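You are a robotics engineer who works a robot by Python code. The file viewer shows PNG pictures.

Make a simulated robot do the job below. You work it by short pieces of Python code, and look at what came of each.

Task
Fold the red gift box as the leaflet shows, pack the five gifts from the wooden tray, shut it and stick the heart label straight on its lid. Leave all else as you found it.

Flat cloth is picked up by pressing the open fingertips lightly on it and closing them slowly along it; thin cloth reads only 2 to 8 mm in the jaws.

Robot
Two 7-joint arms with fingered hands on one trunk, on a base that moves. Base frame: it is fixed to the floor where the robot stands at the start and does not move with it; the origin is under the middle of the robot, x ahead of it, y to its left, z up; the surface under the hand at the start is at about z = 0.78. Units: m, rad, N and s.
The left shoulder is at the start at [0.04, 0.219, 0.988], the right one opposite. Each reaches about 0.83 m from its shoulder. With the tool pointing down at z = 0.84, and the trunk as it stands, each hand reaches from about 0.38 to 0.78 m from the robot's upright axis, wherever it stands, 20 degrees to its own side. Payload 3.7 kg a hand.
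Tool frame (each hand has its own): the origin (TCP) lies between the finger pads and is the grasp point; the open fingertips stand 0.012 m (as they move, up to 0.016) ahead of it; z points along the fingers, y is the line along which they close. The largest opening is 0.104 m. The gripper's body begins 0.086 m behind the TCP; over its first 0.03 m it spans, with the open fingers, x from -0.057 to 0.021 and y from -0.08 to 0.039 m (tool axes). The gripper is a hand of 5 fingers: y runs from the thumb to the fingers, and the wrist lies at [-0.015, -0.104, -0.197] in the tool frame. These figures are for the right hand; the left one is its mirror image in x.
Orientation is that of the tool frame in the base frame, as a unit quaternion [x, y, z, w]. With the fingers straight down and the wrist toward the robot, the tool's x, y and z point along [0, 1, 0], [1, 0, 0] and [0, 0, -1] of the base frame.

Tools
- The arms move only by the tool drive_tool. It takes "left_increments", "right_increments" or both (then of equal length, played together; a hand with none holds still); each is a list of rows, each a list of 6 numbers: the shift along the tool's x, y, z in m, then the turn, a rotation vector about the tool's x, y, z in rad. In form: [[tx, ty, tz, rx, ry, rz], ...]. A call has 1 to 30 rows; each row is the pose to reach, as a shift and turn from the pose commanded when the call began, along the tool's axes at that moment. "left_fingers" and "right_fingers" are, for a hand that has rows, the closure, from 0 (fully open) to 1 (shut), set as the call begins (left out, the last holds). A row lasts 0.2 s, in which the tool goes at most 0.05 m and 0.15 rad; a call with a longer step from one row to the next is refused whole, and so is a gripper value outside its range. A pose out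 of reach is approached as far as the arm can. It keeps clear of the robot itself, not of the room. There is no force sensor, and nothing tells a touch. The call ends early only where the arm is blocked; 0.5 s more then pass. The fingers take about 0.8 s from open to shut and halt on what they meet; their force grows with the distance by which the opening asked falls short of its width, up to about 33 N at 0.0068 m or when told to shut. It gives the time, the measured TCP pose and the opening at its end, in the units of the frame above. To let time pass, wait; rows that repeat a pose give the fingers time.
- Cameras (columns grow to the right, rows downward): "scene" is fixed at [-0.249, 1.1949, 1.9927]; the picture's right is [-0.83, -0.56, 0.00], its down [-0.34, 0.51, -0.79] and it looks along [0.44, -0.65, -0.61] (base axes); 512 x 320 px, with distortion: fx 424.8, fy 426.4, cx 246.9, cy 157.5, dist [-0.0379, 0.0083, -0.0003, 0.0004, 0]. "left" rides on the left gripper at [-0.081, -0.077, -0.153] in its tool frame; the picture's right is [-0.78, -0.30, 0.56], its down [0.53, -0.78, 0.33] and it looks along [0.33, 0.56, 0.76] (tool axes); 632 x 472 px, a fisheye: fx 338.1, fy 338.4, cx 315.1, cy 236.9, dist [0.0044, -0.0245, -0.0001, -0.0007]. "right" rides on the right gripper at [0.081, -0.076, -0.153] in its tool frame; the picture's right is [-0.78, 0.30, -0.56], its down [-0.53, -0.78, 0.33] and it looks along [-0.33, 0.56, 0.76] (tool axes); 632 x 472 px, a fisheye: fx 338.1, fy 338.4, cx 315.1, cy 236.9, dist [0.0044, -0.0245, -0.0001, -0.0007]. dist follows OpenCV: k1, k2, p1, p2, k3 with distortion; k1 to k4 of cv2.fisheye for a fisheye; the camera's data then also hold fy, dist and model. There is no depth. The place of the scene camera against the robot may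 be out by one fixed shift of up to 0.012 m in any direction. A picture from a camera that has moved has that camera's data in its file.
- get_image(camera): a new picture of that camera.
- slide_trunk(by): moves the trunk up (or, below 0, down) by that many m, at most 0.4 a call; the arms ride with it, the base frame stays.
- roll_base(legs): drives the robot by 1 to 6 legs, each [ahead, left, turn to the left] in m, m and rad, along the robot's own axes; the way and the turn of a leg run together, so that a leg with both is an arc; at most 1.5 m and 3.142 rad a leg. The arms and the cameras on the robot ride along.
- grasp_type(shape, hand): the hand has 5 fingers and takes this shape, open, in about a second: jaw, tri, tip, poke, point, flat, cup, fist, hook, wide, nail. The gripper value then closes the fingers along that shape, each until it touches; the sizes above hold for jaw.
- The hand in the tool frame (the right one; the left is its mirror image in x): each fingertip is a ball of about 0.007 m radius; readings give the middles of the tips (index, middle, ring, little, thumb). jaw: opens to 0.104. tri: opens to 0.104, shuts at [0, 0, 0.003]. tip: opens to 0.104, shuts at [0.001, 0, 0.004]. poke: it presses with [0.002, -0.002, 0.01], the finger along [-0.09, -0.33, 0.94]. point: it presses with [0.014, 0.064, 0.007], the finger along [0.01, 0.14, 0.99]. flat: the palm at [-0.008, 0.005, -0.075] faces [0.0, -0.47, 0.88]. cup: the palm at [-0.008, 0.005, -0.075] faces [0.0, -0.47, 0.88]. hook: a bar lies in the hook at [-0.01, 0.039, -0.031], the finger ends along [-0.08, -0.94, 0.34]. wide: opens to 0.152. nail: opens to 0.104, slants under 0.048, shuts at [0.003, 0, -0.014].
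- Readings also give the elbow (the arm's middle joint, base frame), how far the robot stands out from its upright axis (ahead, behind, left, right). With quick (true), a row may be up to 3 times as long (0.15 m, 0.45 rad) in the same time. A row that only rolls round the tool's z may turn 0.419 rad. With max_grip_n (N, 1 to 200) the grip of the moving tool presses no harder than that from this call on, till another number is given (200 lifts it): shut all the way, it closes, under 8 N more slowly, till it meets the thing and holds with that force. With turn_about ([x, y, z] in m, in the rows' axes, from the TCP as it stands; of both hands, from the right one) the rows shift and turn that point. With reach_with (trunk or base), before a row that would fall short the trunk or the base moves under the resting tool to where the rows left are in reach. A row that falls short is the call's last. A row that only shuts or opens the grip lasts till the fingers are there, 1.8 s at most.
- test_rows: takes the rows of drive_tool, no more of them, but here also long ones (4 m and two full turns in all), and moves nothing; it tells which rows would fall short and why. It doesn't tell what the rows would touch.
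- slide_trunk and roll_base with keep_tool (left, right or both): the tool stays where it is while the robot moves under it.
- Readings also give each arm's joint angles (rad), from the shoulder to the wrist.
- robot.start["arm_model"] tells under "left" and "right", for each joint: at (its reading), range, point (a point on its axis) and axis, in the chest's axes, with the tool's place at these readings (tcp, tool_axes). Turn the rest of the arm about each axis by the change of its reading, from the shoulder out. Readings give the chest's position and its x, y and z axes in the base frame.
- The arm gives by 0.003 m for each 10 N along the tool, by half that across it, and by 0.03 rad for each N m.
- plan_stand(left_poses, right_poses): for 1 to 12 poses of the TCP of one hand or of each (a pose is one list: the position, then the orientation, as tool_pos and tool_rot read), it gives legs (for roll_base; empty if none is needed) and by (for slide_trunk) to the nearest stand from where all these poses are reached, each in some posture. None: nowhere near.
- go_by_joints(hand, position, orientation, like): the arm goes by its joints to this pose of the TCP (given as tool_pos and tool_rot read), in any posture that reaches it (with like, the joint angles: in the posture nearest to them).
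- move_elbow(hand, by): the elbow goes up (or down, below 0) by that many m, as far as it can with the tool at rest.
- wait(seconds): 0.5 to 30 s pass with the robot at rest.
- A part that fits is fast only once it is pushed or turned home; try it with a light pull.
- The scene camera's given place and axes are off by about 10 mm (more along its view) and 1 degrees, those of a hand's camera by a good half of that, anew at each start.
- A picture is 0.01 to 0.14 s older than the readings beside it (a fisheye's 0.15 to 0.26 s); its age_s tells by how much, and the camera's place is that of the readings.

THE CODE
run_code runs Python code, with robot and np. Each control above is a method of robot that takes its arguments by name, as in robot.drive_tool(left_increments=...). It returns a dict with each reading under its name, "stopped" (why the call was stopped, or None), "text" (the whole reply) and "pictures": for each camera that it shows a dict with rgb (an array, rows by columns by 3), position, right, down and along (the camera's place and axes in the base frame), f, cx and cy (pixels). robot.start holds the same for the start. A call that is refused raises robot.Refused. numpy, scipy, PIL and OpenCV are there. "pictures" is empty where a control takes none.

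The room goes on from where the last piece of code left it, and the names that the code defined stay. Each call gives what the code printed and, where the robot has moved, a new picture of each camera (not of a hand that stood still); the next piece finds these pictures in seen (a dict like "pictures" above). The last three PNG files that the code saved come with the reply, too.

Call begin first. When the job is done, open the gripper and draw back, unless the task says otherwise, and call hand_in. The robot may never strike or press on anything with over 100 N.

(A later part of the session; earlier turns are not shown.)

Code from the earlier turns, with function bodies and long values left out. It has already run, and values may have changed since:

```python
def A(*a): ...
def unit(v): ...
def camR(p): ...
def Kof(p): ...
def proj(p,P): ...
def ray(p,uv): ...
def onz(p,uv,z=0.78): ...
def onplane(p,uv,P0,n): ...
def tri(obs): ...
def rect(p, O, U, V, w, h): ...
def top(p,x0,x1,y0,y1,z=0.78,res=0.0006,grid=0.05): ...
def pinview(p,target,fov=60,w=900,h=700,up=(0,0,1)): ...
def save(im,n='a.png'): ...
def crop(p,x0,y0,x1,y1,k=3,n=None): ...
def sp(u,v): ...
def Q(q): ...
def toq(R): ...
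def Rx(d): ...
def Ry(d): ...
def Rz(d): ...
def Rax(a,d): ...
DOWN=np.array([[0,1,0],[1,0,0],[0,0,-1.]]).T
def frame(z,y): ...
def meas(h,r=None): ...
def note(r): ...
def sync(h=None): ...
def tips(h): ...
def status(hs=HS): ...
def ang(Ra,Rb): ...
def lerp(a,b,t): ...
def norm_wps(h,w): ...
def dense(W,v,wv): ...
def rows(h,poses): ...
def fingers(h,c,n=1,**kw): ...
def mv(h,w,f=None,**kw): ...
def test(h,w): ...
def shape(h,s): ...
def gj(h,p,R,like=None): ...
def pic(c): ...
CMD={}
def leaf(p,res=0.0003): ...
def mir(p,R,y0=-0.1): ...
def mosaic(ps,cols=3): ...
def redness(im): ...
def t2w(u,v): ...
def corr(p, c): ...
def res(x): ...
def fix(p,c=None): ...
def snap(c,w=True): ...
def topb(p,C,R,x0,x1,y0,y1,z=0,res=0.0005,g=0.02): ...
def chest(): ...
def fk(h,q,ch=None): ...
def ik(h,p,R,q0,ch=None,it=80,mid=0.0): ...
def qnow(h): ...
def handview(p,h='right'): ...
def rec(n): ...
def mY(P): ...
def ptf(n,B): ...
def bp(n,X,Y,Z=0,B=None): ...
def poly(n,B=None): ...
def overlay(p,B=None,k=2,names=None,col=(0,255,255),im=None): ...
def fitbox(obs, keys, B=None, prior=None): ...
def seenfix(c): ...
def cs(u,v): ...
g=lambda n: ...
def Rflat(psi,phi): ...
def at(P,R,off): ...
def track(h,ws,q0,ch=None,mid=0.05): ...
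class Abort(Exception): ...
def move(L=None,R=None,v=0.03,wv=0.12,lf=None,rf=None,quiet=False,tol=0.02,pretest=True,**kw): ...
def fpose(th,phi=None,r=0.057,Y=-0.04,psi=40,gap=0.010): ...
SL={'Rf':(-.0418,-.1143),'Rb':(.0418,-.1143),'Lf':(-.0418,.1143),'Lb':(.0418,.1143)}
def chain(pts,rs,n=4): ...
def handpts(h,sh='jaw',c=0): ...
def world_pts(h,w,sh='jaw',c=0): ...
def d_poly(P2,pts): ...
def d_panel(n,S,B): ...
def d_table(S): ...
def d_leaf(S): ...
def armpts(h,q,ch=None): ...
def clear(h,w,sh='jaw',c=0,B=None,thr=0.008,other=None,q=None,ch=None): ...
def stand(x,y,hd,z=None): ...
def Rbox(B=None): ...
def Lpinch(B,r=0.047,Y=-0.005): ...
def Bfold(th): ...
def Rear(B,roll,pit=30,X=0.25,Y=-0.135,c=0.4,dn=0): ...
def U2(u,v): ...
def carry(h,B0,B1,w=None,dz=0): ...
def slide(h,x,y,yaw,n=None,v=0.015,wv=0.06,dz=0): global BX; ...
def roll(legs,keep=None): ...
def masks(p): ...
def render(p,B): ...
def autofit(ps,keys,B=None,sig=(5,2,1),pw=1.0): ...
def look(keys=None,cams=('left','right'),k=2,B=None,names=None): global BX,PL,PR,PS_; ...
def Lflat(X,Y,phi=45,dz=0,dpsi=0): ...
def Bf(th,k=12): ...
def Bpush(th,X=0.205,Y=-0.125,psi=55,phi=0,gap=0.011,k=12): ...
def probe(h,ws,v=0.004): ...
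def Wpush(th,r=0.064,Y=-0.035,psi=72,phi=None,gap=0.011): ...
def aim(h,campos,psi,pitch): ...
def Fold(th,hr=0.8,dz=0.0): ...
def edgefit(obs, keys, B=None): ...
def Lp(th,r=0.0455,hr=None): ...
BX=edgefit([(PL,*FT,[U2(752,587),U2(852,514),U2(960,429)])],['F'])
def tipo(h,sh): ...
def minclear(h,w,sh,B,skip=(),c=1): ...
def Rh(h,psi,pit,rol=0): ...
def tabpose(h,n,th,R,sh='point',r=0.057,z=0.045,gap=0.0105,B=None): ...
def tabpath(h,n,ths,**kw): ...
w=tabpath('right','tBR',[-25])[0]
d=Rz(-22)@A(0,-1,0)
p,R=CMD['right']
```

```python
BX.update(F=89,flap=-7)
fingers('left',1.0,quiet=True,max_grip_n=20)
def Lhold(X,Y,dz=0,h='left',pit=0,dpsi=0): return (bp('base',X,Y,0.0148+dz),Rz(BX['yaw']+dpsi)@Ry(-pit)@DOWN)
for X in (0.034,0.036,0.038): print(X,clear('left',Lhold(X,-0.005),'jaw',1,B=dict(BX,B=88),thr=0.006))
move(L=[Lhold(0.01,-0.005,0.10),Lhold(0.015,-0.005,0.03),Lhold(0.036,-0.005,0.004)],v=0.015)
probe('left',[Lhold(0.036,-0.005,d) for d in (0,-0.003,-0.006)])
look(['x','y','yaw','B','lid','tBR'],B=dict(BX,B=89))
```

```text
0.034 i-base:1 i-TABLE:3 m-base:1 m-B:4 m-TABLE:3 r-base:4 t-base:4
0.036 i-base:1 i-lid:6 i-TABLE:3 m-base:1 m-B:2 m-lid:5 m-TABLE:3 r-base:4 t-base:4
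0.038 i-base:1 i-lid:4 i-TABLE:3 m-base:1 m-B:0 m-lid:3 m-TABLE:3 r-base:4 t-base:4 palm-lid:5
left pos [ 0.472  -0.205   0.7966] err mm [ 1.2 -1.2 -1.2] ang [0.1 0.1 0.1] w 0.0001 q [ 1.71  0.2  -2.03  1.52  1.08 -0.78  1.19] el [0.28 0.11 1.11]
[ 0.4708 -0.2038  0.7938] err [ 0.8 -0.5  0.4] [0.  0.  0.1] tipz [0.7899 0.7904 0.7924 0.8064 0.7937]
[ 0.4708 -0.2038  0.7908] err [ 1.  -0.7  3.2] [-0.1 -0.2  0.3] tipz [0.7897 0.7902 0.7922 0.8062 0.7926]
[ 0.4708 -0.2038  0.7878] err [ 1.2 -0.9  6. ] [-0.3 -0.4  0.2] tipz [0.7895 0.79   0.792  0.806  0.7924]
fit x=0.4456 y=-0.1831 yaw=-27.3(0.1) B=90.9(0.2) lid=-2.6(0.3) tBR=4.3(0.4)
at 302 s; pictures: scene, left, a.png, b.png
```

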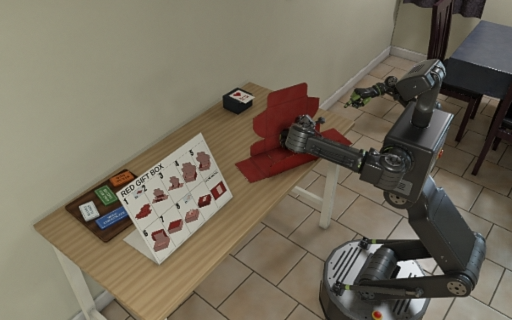

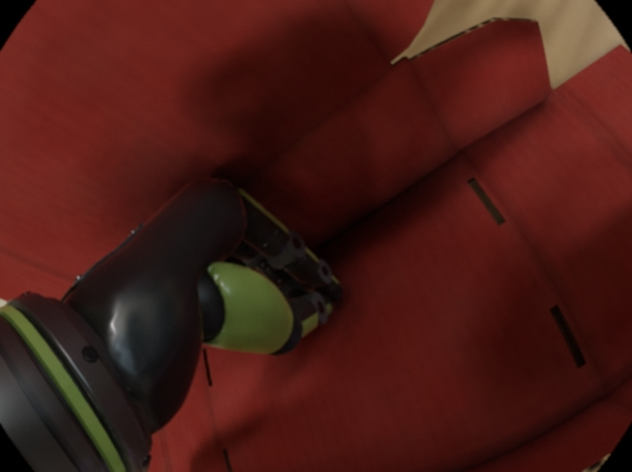

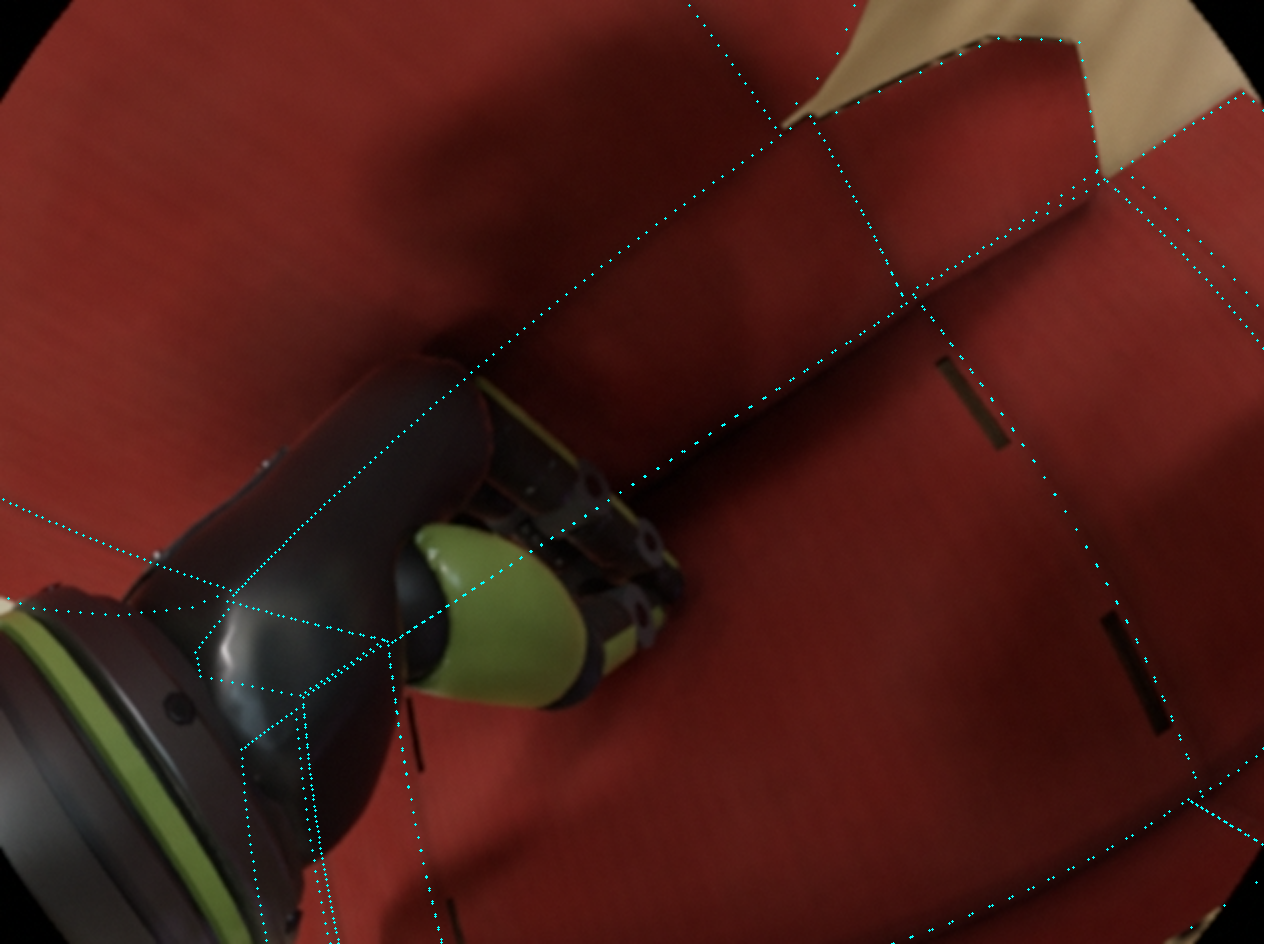

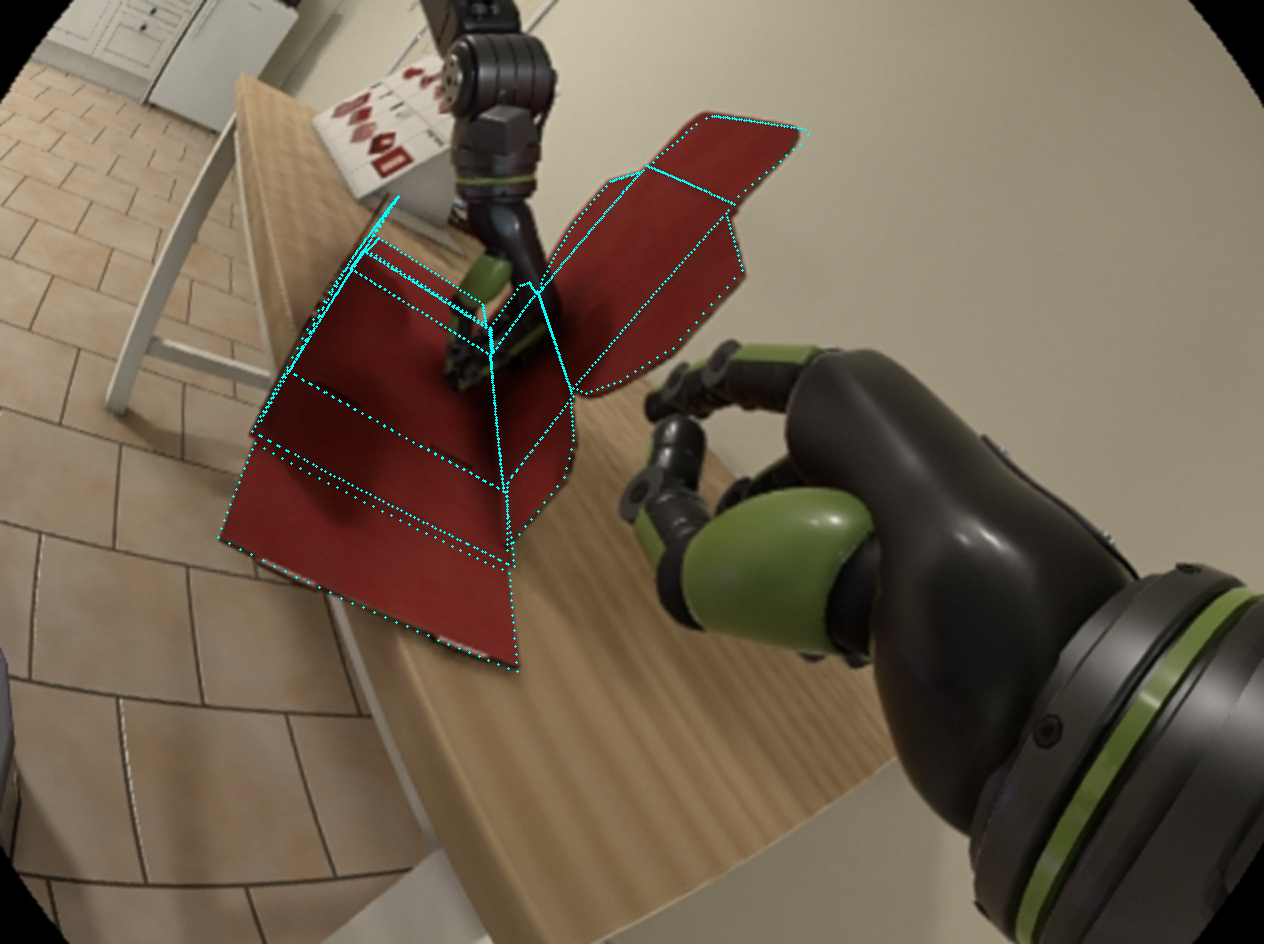

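```python
BX=fitbox([(PL,'base',*SL['Rb'],(486,201)),(PL,'base',*SL['Rf'],(568,336)),(PL,'base',*SL['Lb'],(207,368))],['x','y','yaw'])
BX=autofit([PL,PR],['B','lid','flap','tBR'])
def tabpath(h,n,ths,z=0.04,**kw):
    if n[1]=='B': return [tabpose(h,n,t,Rh(h,85-max(t,0)*0.08,33),r=0.06,z=z,**kw) for t in ths]
    return [tabpose(h,n,t,Rh(h,42+max(t,0)*0.17,33),r=0.06,z=z,**kw) for t in ths]
w=tabpath('right','tBR',[-20])[0]; print(clear('right',w,'point',thr=0.02))
move(R=[(w[0]+A(0,0,0.03)-w[1][:,2]*0.04,w[1]),w],v=0.025)
move(R=tabpath('right','tBR',range(-5,36,10)),v=0.008)
look(['B','lid','tBR'],B=dict(BX,tBR=33))
```

```text
{'x': 0.4402, 'y': -0.1833, 'yaw': -26.1} res [[-0.4, -0.5], [0.6, 0.4], [-0.6, -0.1]]
fit B=90.2(0.2) lid=-3.0(0.4) flap=-4.8(1.2) tBR=3.9(0.4)

right pos [ 0.4477 -0.438   0.7866] err mm [0.9 0.2 0.7] ang [-0.1  0.   0.1] w 0.0959 q [ 0.34  0.71 -0.06  1.42  1.8  -1.19 -1.2 ] el [ 0.07 -0.59  0.86]
right pos [ 0.3926 -0.414   0.7854] err mm [-0.   0.8 -0.4] ang [0.1 0.1 0. ] w 0.0959 q [ 0.08  0.76  0.03  1.73  1.78 -1.04 -1.08] el [ 0.01 -0.6   0.85]
fit B=88.7(0.2) lid=-1.7(0.3) tBR=34.2(0.5)
at 307 s; pictures: scene, right, a.png, b.png
```

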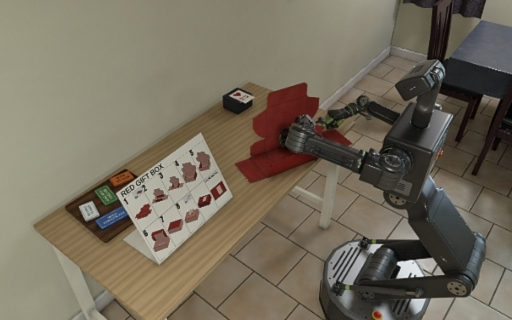

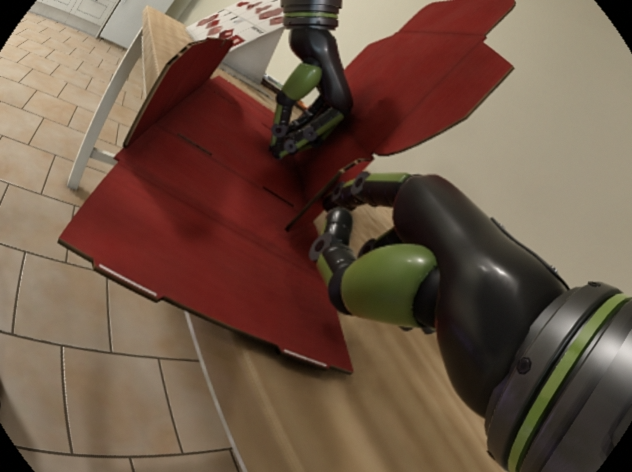

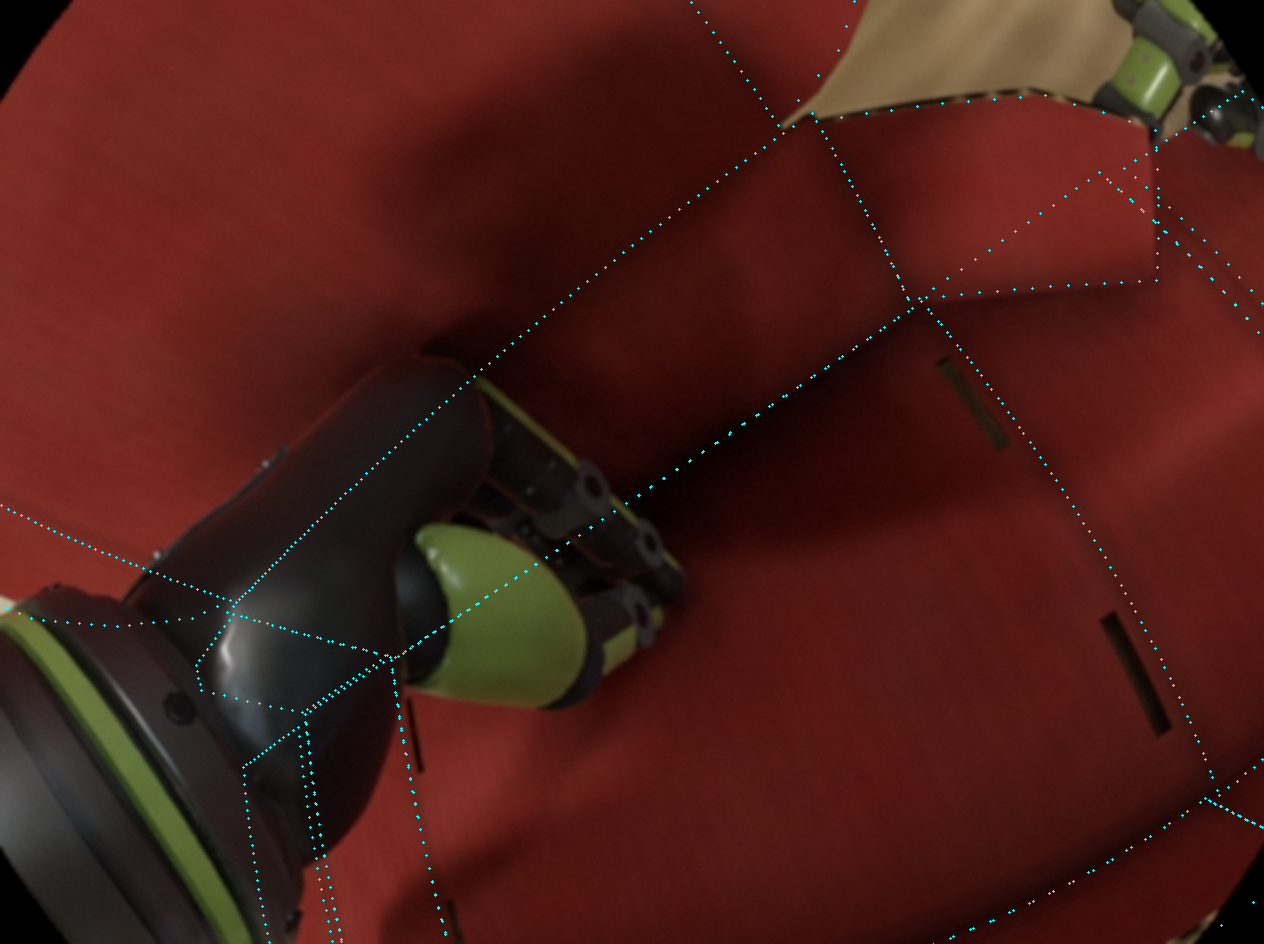

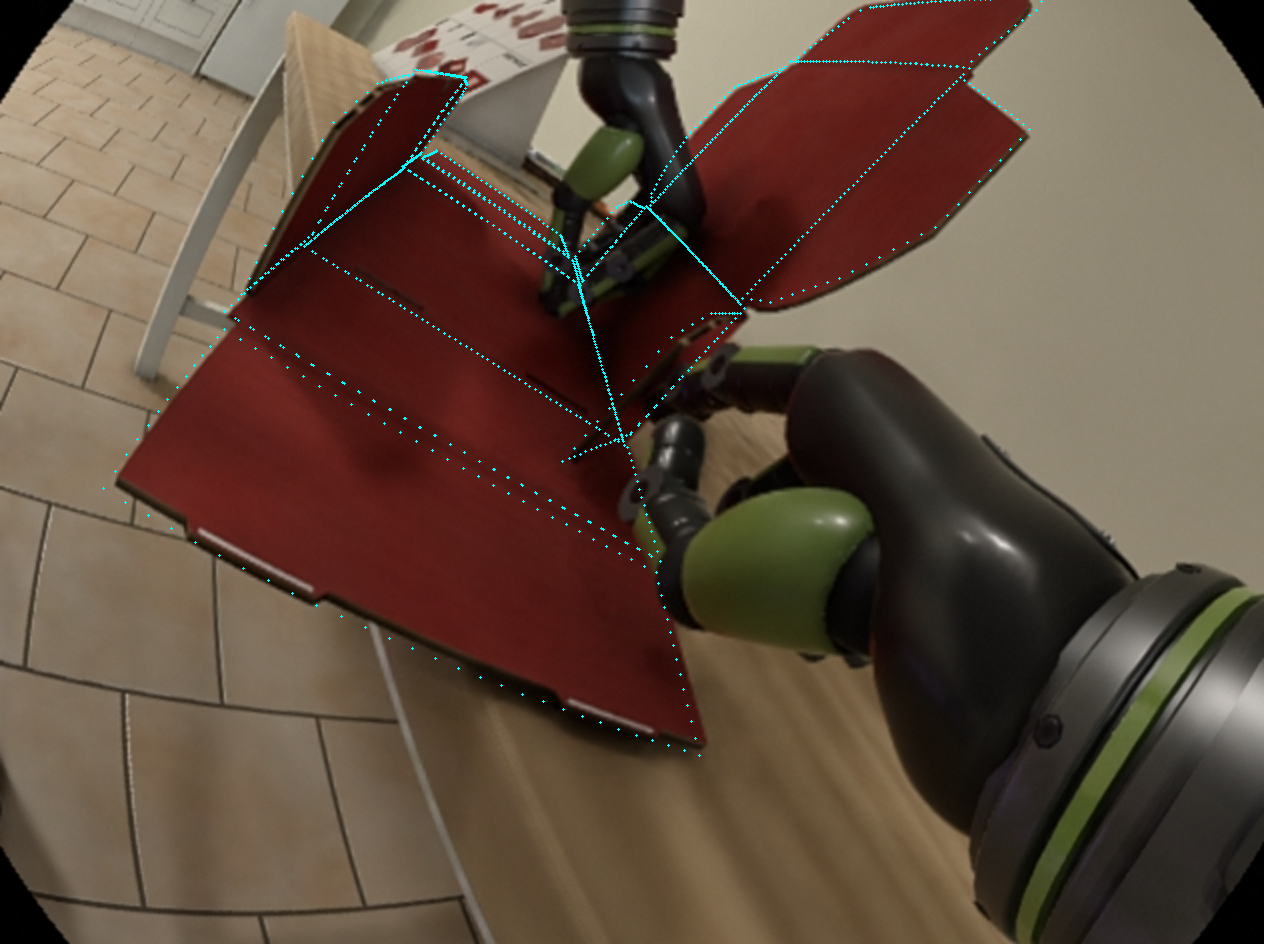

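```python
move(R=tabpath('right','tBR',range(45,86,10)),v=0.008,tol=0.006)
a=snap('left')
move(R=tabpath('right','tBR',range(95,126,10)),v=0.008,tol=0.006)
b=snap('left')
move(R=tabpath('right','tBR',(110,95,80,65)),v=0.01,tol=0.006)
c=snap('left')
save(mosaic([overlay(p,dict(BX,tBR=t),k=2,names=['tBR','base'])[:700,600:] for p,t in ((a,85),(b,125),(c,85))],3))
```

```text
right pos [ 0.3779 -0.3645  0.7879] err mm [ 0.4 -0.7  0.8] ang [0.1 0.2 0.3] w 0.0961 q [-0.    0.73 -0.02  1.93  1.59 -0.88 -0.87] el [-0.01 -0.59  0.84]
right pos [ 0.3962 -0.3263  0.7899] err mm [-0.   0.5  2.9] ang [ 0.2 -0.2  0.3] w 0.0001 q [ 0.07  0.66 -0.13  1.96  1.38 -0.81 -0.7 ] el [ 0.01 -0.57  0.83]
right pos [ 0.3796 -0.3842  0.7883] err mm [1.  1.3 1.4] ang [ 0.2 -0.3  0.1] w 0.096 q [ 0.    0.75  0.02  1.87  1.69 -0.93 -0.97] el [-0.01 -0.59  0.85]
at 315 s; pictures: scene, right, a.png
```

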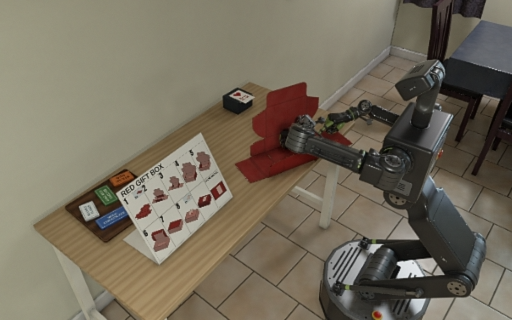

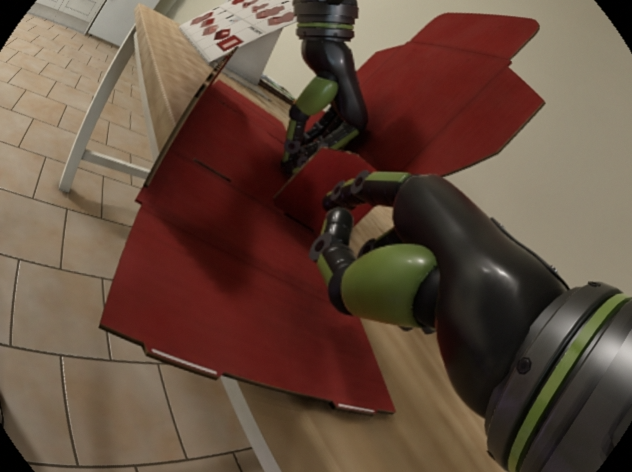

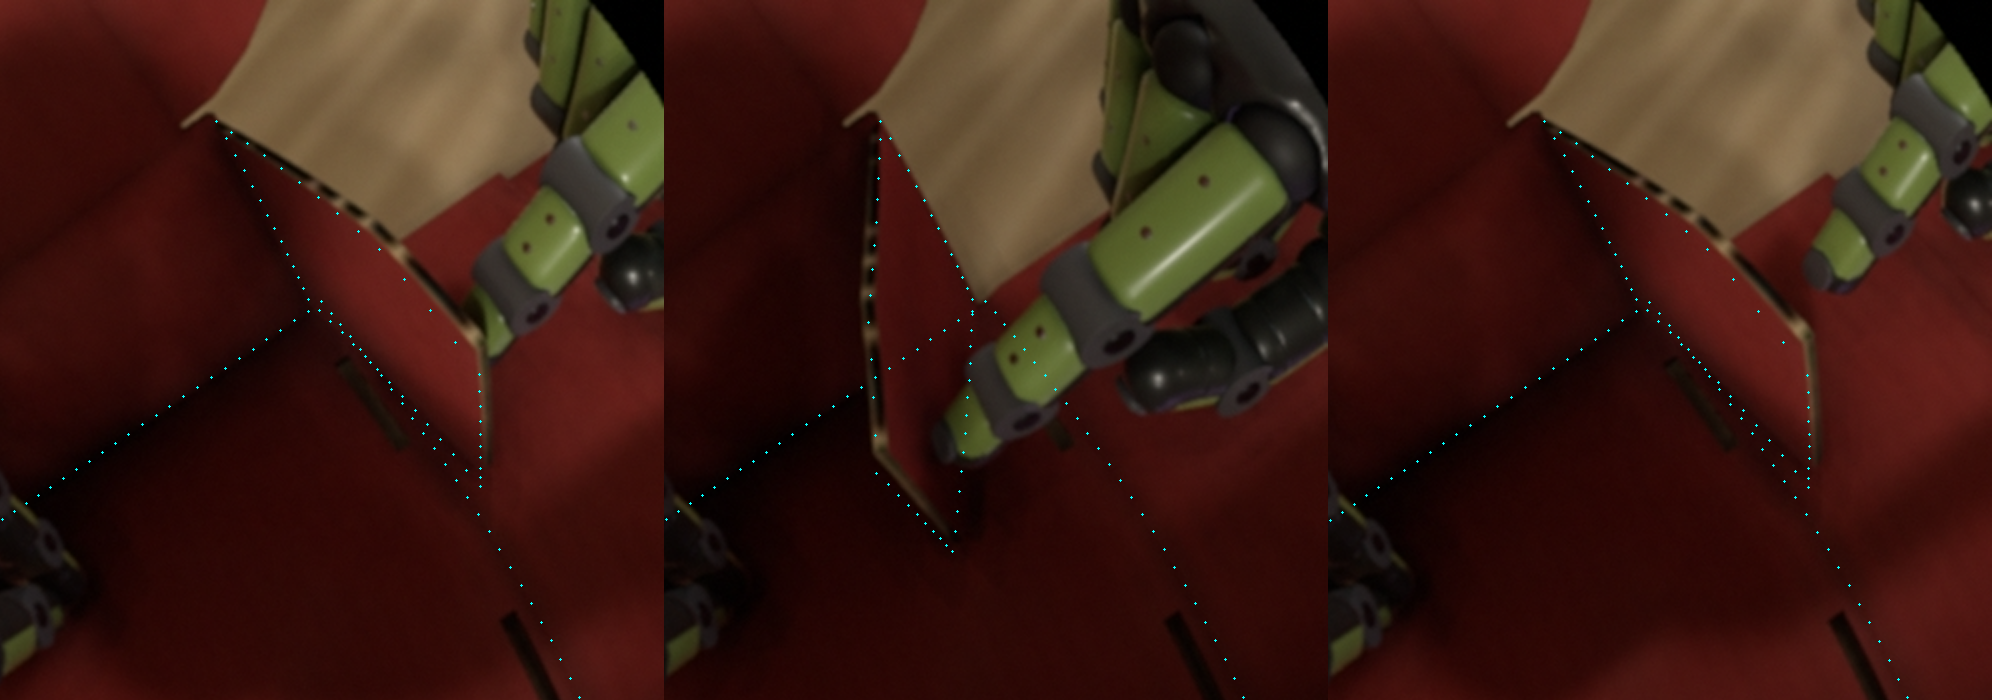

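```python
move(R=tabpath('right','tBR',(80,95,110,120,128,134),z=0.046),v=0.01,tol=0.006)
note(robot.wait(seconds=1))
move(R=tabpath('right','tBR',(120,105,90,75,60),z=0.046),v=0.01,tol=0.006)
c=snap('left')
save(overlay(c,dict(BX,tBR=90),k=2,names=['tBR','base'])[:700,600:])
```

```text
right pos [ 0.4052 -0.3201  0.7935] err mm [1.6 1.  0.6] ang [ 0.1 -0.   0.1] w 0.096 q [ 0.11  0.65 -0.16  1.96  1.33 -0.8  -0.63] el [ 0.02 -0.57  0.83]
right pos [ 0.3807 -0.3912  0.7925] err mm [ 0.6 -0.3 -0.3] ang [-0.1 -0.2  0.2] w 0.0 q [ 0.01  0.77  0.02  1.86  1.72 -0.94 -0.97] el [-0.01 -0.6   0.85]
at 322 s; pictures: scene, right, a.png
```

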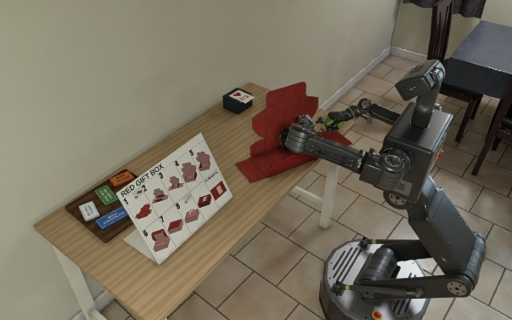

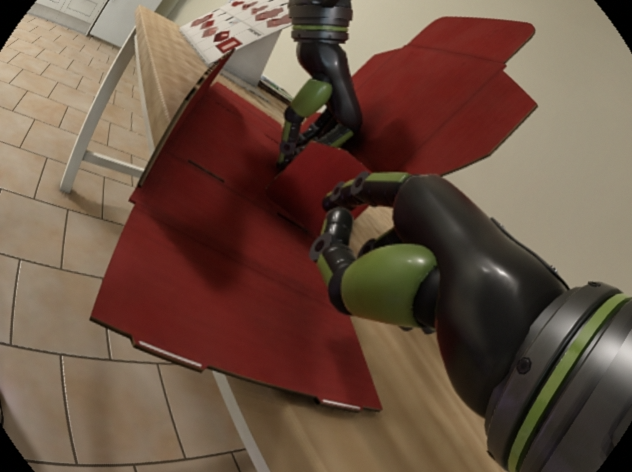

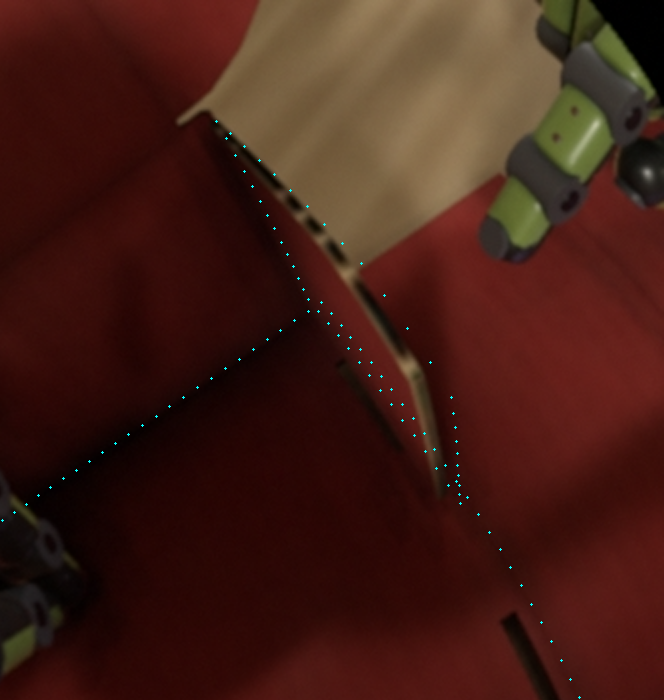

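```python
BX.update(tBR=95)
p,R=CMD['right']; move(R=[(p+Rbox()@A(0,-0.06,0.02),R),(p+Rbox()@A(-0.04,-0.10,0.09),R)],v=0.025,quiet=True)
move(L=[Lhold(0.036,-0.005,0.006),Lhold(0.0,-0.005,0.012)],v=0.01,quiet=True)
roll([[-0.09,0,0]],keep='left')
for X in (-0.03,-0.033,-0.036): print(X,clear('left',Lhold(X,-0.015),'jaw',1,B=dict(BX,F=89),thr=0.006))
look(['B','lid'])
q=qnow('right')
for t in (-20,0,45,90,130):
    w=tabpath('right','tFR',[t],z=0.046)[0]; q,e=ik('right',*w,q,mid=0.02); print(t,q.round(2),round(e,4),clear('right',w,'point',B=dict(BX,tFR=max(t,0)),q=q,other=world_pts('left',Lhold(-0.033,-0.015),'jaw',1)))
```

```text
robot [-0.1589, -0.1611, 0.002] None []
left pos [ 0.4362 -0.1879  0.8061] err mm [-1.8 -0.1  0.3] ang [ 0.1  0.1 -0.2] w 0.0001 q [ 1.69  0.18 -2.01  1.29  1.29 -0.72  0.9 ] el [0.19 0.1  1.1 ]
-0.03 i-base:1 i-TABLE:3 m-base:1 m-TABLE:3 r-base:4 t-base:4
-0.033 i-base:1 i-TABLE:3 m-base:1 m-TABLE:3 r-base:4 t-base:4 t-F:5
-0.036 i-base:1 i-TABLE:3 m-base:1 m-TABLE:3 r-base:4 t-base:4 t-F:2
fit B=84.4(0.4) lid=1.2(0.6)
-20 [-0.41  0.27 -0.1   2.49  0.19 -0.82  0.04] 0.0026 
0 [-0.37  0.34 -0.06  2.46  0.25 -0.81  0.08] 0.0 i-tFR:1
45 [-0.17  0.58 -0.07  2.28  0.55 -0.73  0.05] 0.0 i-tFR:1
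90 [ 0.06  0.68 -0.24  2.09  0.75 -0.67 -0.03] 0.0 i-tFR:1
130 [ 0.22  0.68 -0.39  1.99  0.87 -0.64 -0.12] 0.0 i-tFR:1
at 329 s; pictures: scene, right, left, a.png, b.png
```

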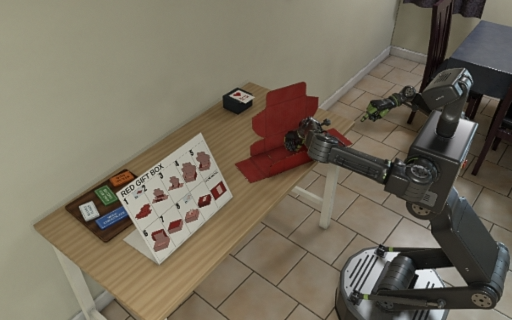

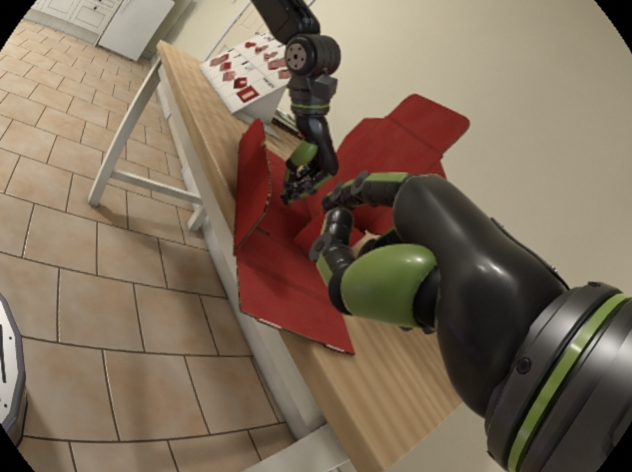

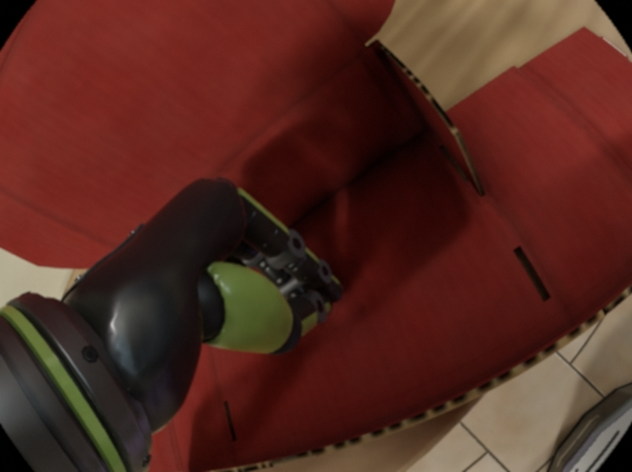

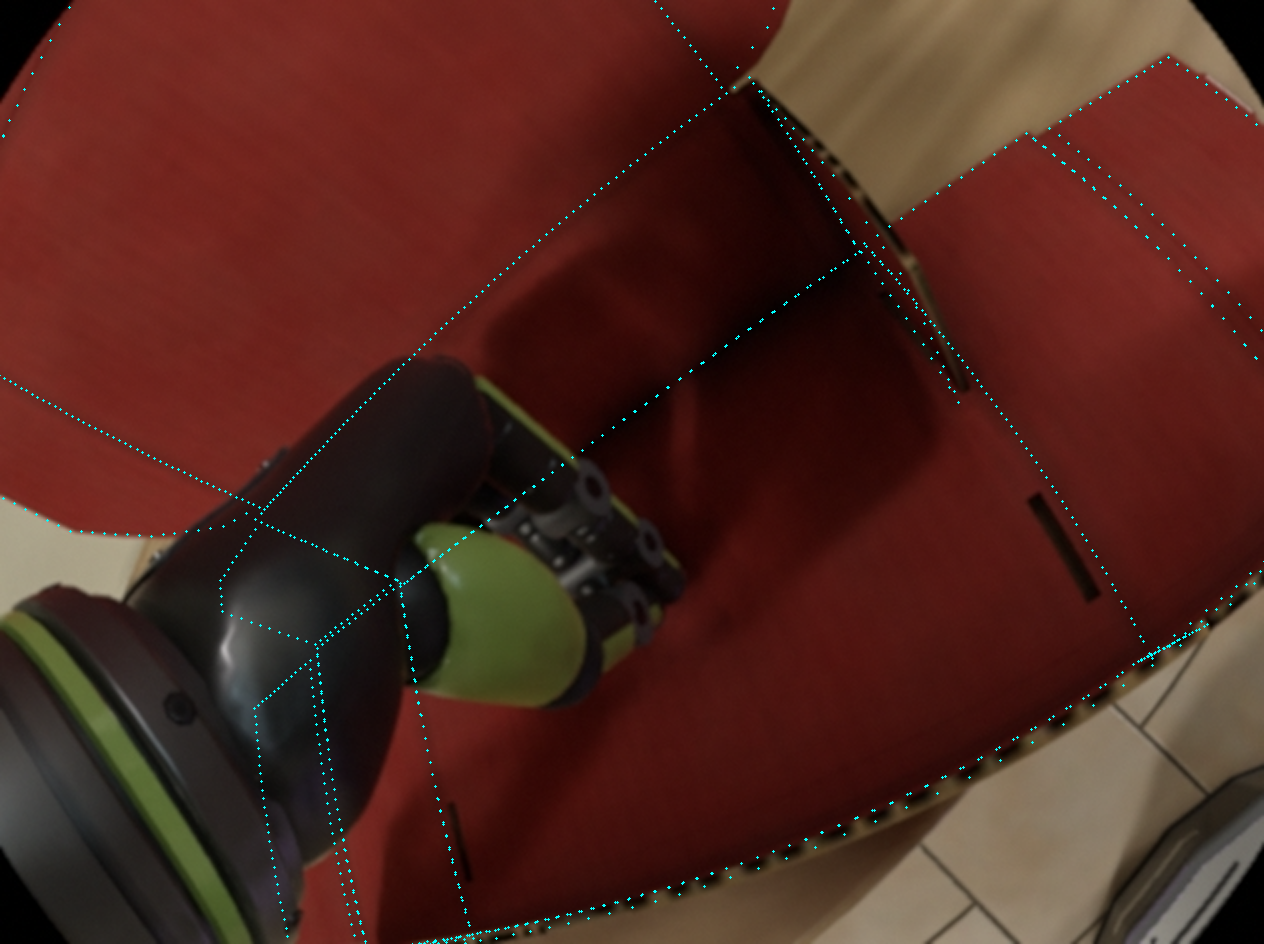

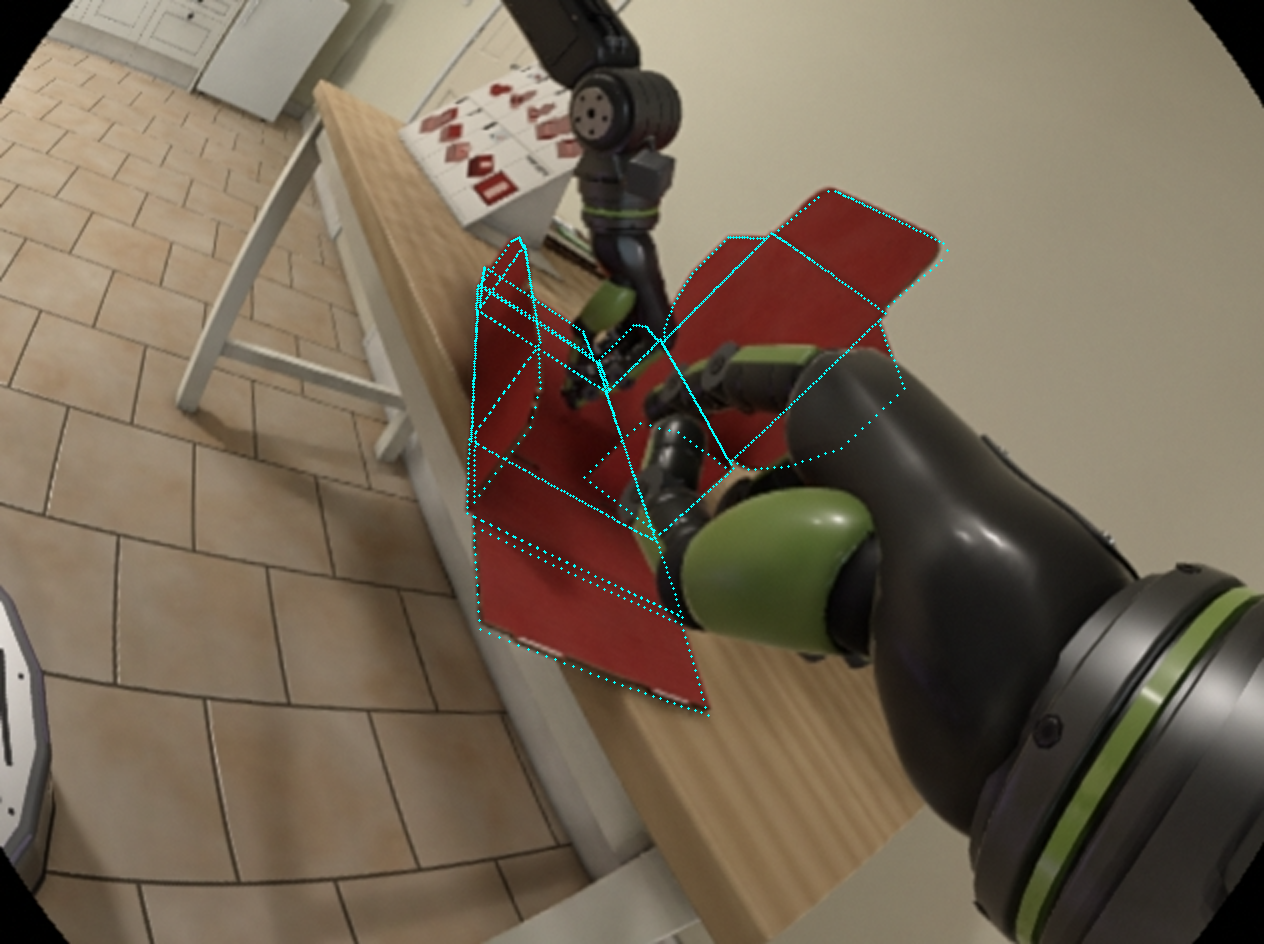

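```python
move(L=[Lhold(-0.038,-0.015,0.005),Lhold(-0.038,-0.015,-0.006)],v=0.008)
def tabpath(h,n,ths,z=0.046,**kw):
    if n[1]=='B': return [tabpose(h,n,t,Rh(h,85-max(t,0)*0.08,33),r=0.06,z=z,**kw) for t in ths]
    return [tabpose(h,n,t,Rh(h,52+max(t,0)*0.12,33),r=0.06,z=z,**kw) for t in ths]
w=tabpath('right','tFR',[-18])[0]; print(clear('right',w,'point',thr=0.02))
move(R=[(w[0]+A(0,-0.05,0.06),w[1]),(w[0]+A(0,-0.025,0.0),w[1]),w],v=0.025)
move(R=tabpath('right','tFR',range(-5,36,10)),v=0.008,tol=0.006)
look(B=dict(BX,tFR=34))
```

```text
left pos [ 0.4023 -0.1804  0.7943] err mm [ 2.9 -0.3  6.5] ang [-0.2 -0.4  0.1] w 0.0001 q [ 1.7   0.25 -2.02  1.48  1.11 -0.74  1.1 ] el [0.19 0.12 1.1 ]
i-tFR:19
right pos [ 0.2253 -0.3276  0.7914] err mm [ 0.4 -1.3  0.1] ang [-0.1 -0.   0. ] w 0.0 q [-0.36  0.46 -0.01  2.43  0.56 -0.77 -0.1 ] el [-0.2  -0.52  0.8 ]
right pos [ 0.2763 -0.3545  0.7914] err mm [ 0.4 -0.  -0.9] ang [ 0.1 -0.1 -0. ] w 0.096 q [-0.19  0.64 -0.02  2.24  0.83 -0.69 -0.16] el [-0.15 -0.57  0.82]
at 336 s; pictures: scene, right, left, a.png, b.png
```

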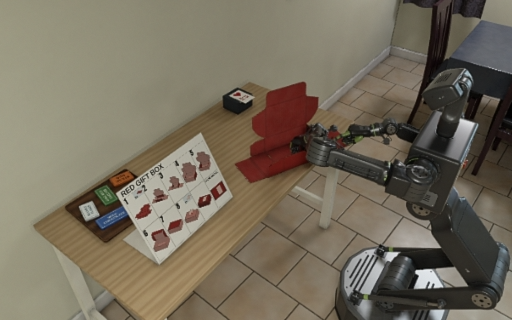

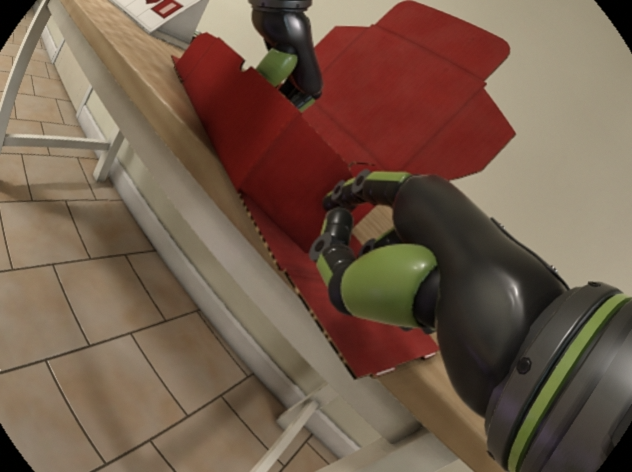

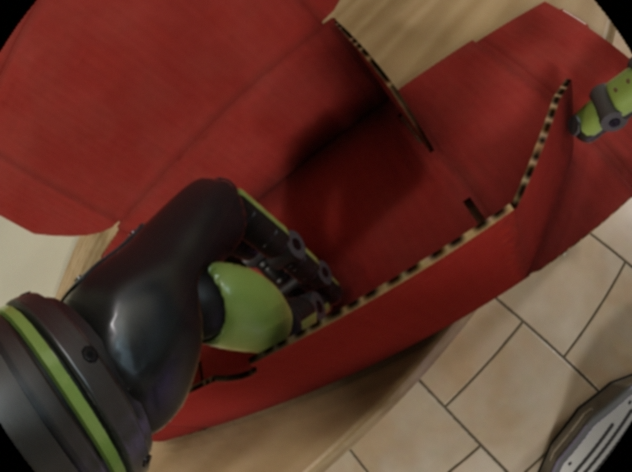

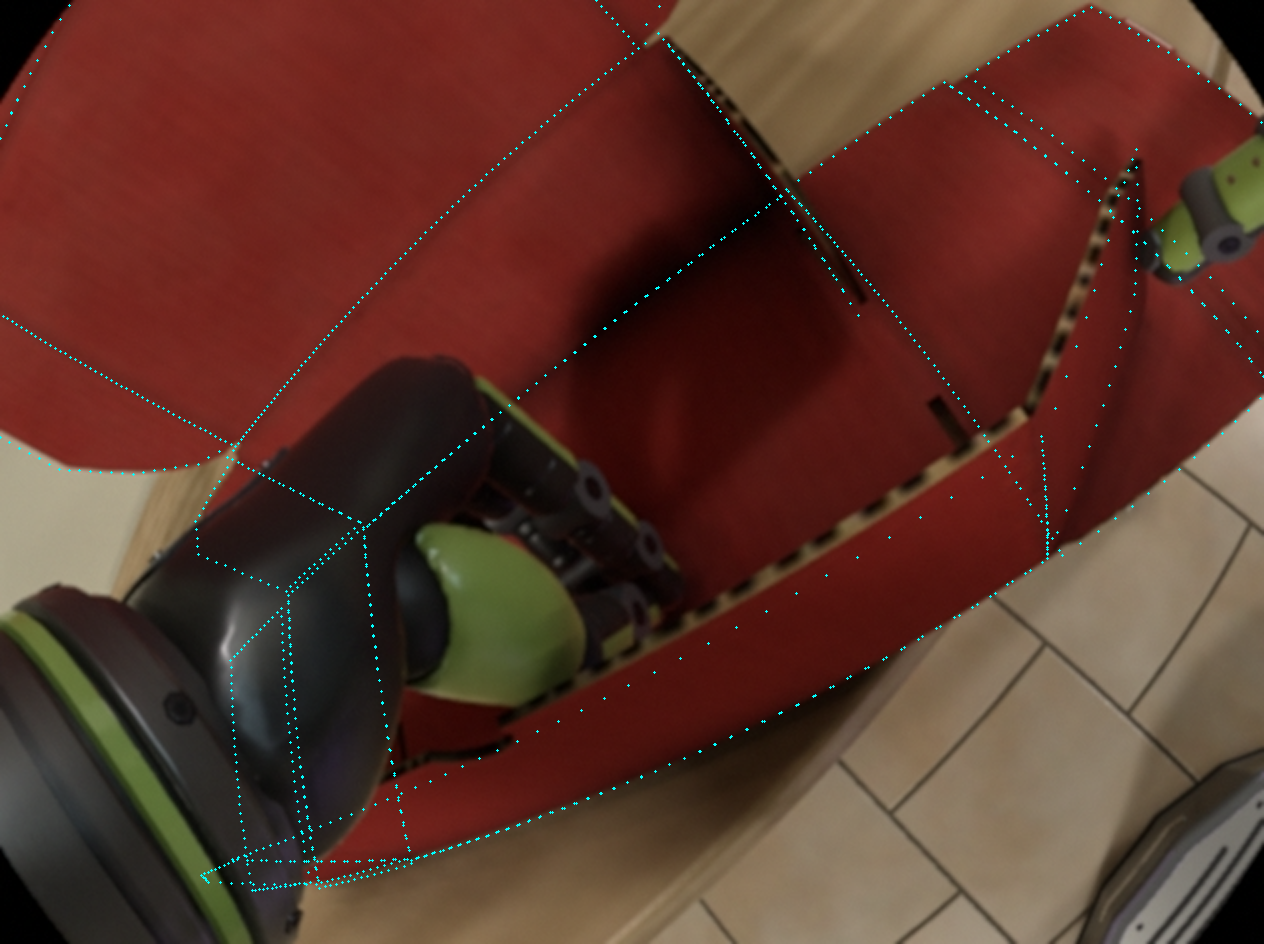

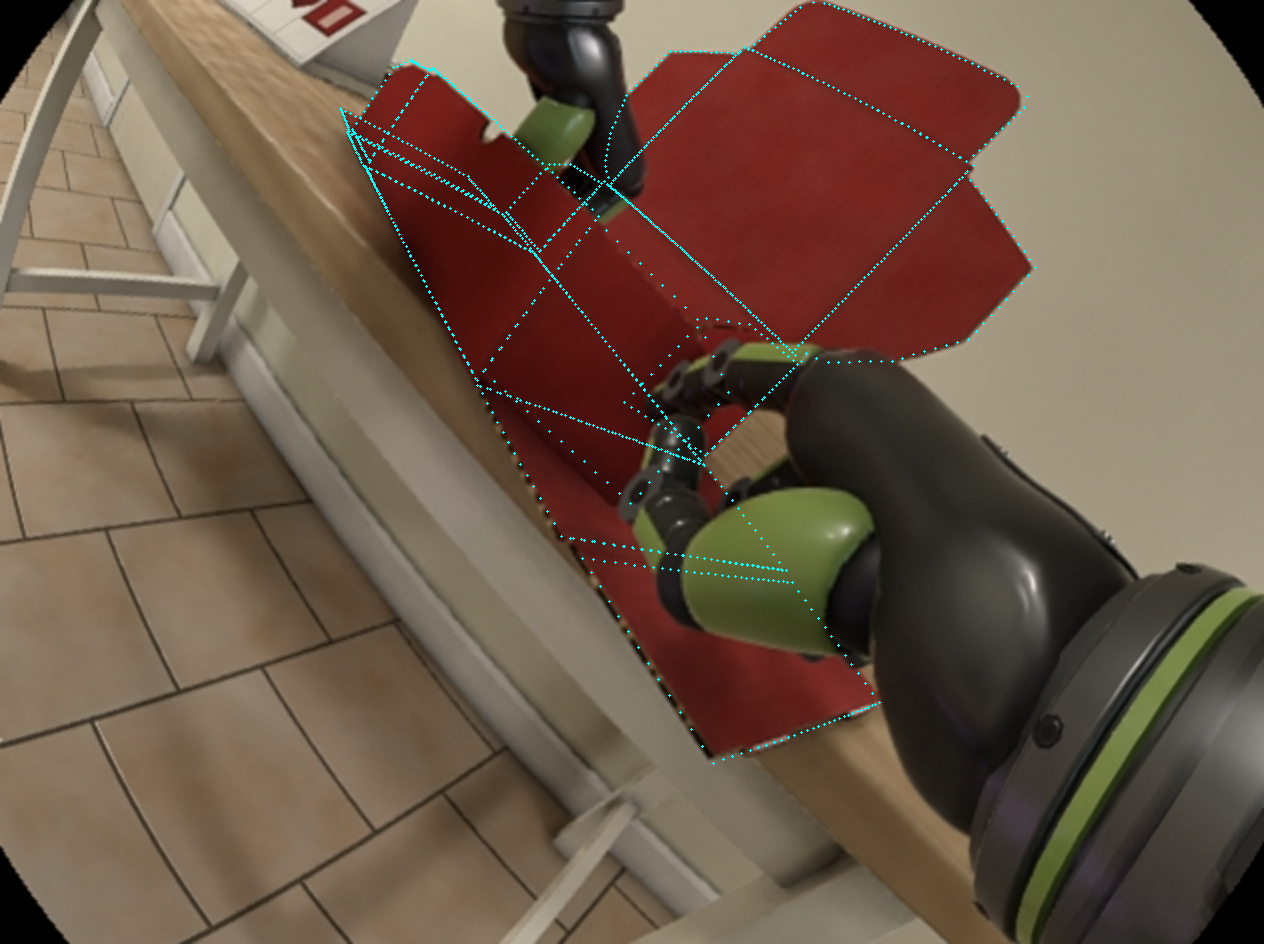

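```python
move(R=tabpath('right','tFR',range(45,86,10)),v=0.008,tol=0.006)
a=snap('left')
move(R=tabpath('right','tFR',(95,105,115,123,131)),v=0.008,tol=0.006)
b=snap('left')
move(R=tabpath('right','tFR',(118,105,90,75,60)),v=0.01,tol=0.006)
c=snap('left')
save(mosaic([overlay(p,dict(BX,tFR=t),k=2,names=['tFR','tBR','base'])[:700,600:] for p,t in ((a,85),(b,131),(c,90))],3))
```

```text
right pos [ 0.3277 -0.3377  0.7925] err mm [ 0.4 -0.2 -0.3] ang [ 0.2 -0.1 -0.2] w 0.096 q [ 0.07  0.68 -0.18  2.04  0.99 -0.68 -0.27] el [-0.08 -0.57  0.83]
right pos [ 0.347  -0.295   0.7931] err mm [0.6 0.5 0.4] ang [-0.1 -0.2  0.1] w 0.0 q [ 0.22  0.61 -0.3   1.95  1.04 -0.72 -0.36] el [-0.04 -0.56  0.82]
right pos [ 0.3038 -0.3513  0.7934] err mm [-0.1 -0.   0.8] ang [ 0.4 -0.1  0.2] w 0.0 q [-0.06  0.7  -0.1   2.13  0.93 -0.67 -0.21] el [-0.11 -0.58  0.83]
at 344 s; pictures: scene, right, a.png
```

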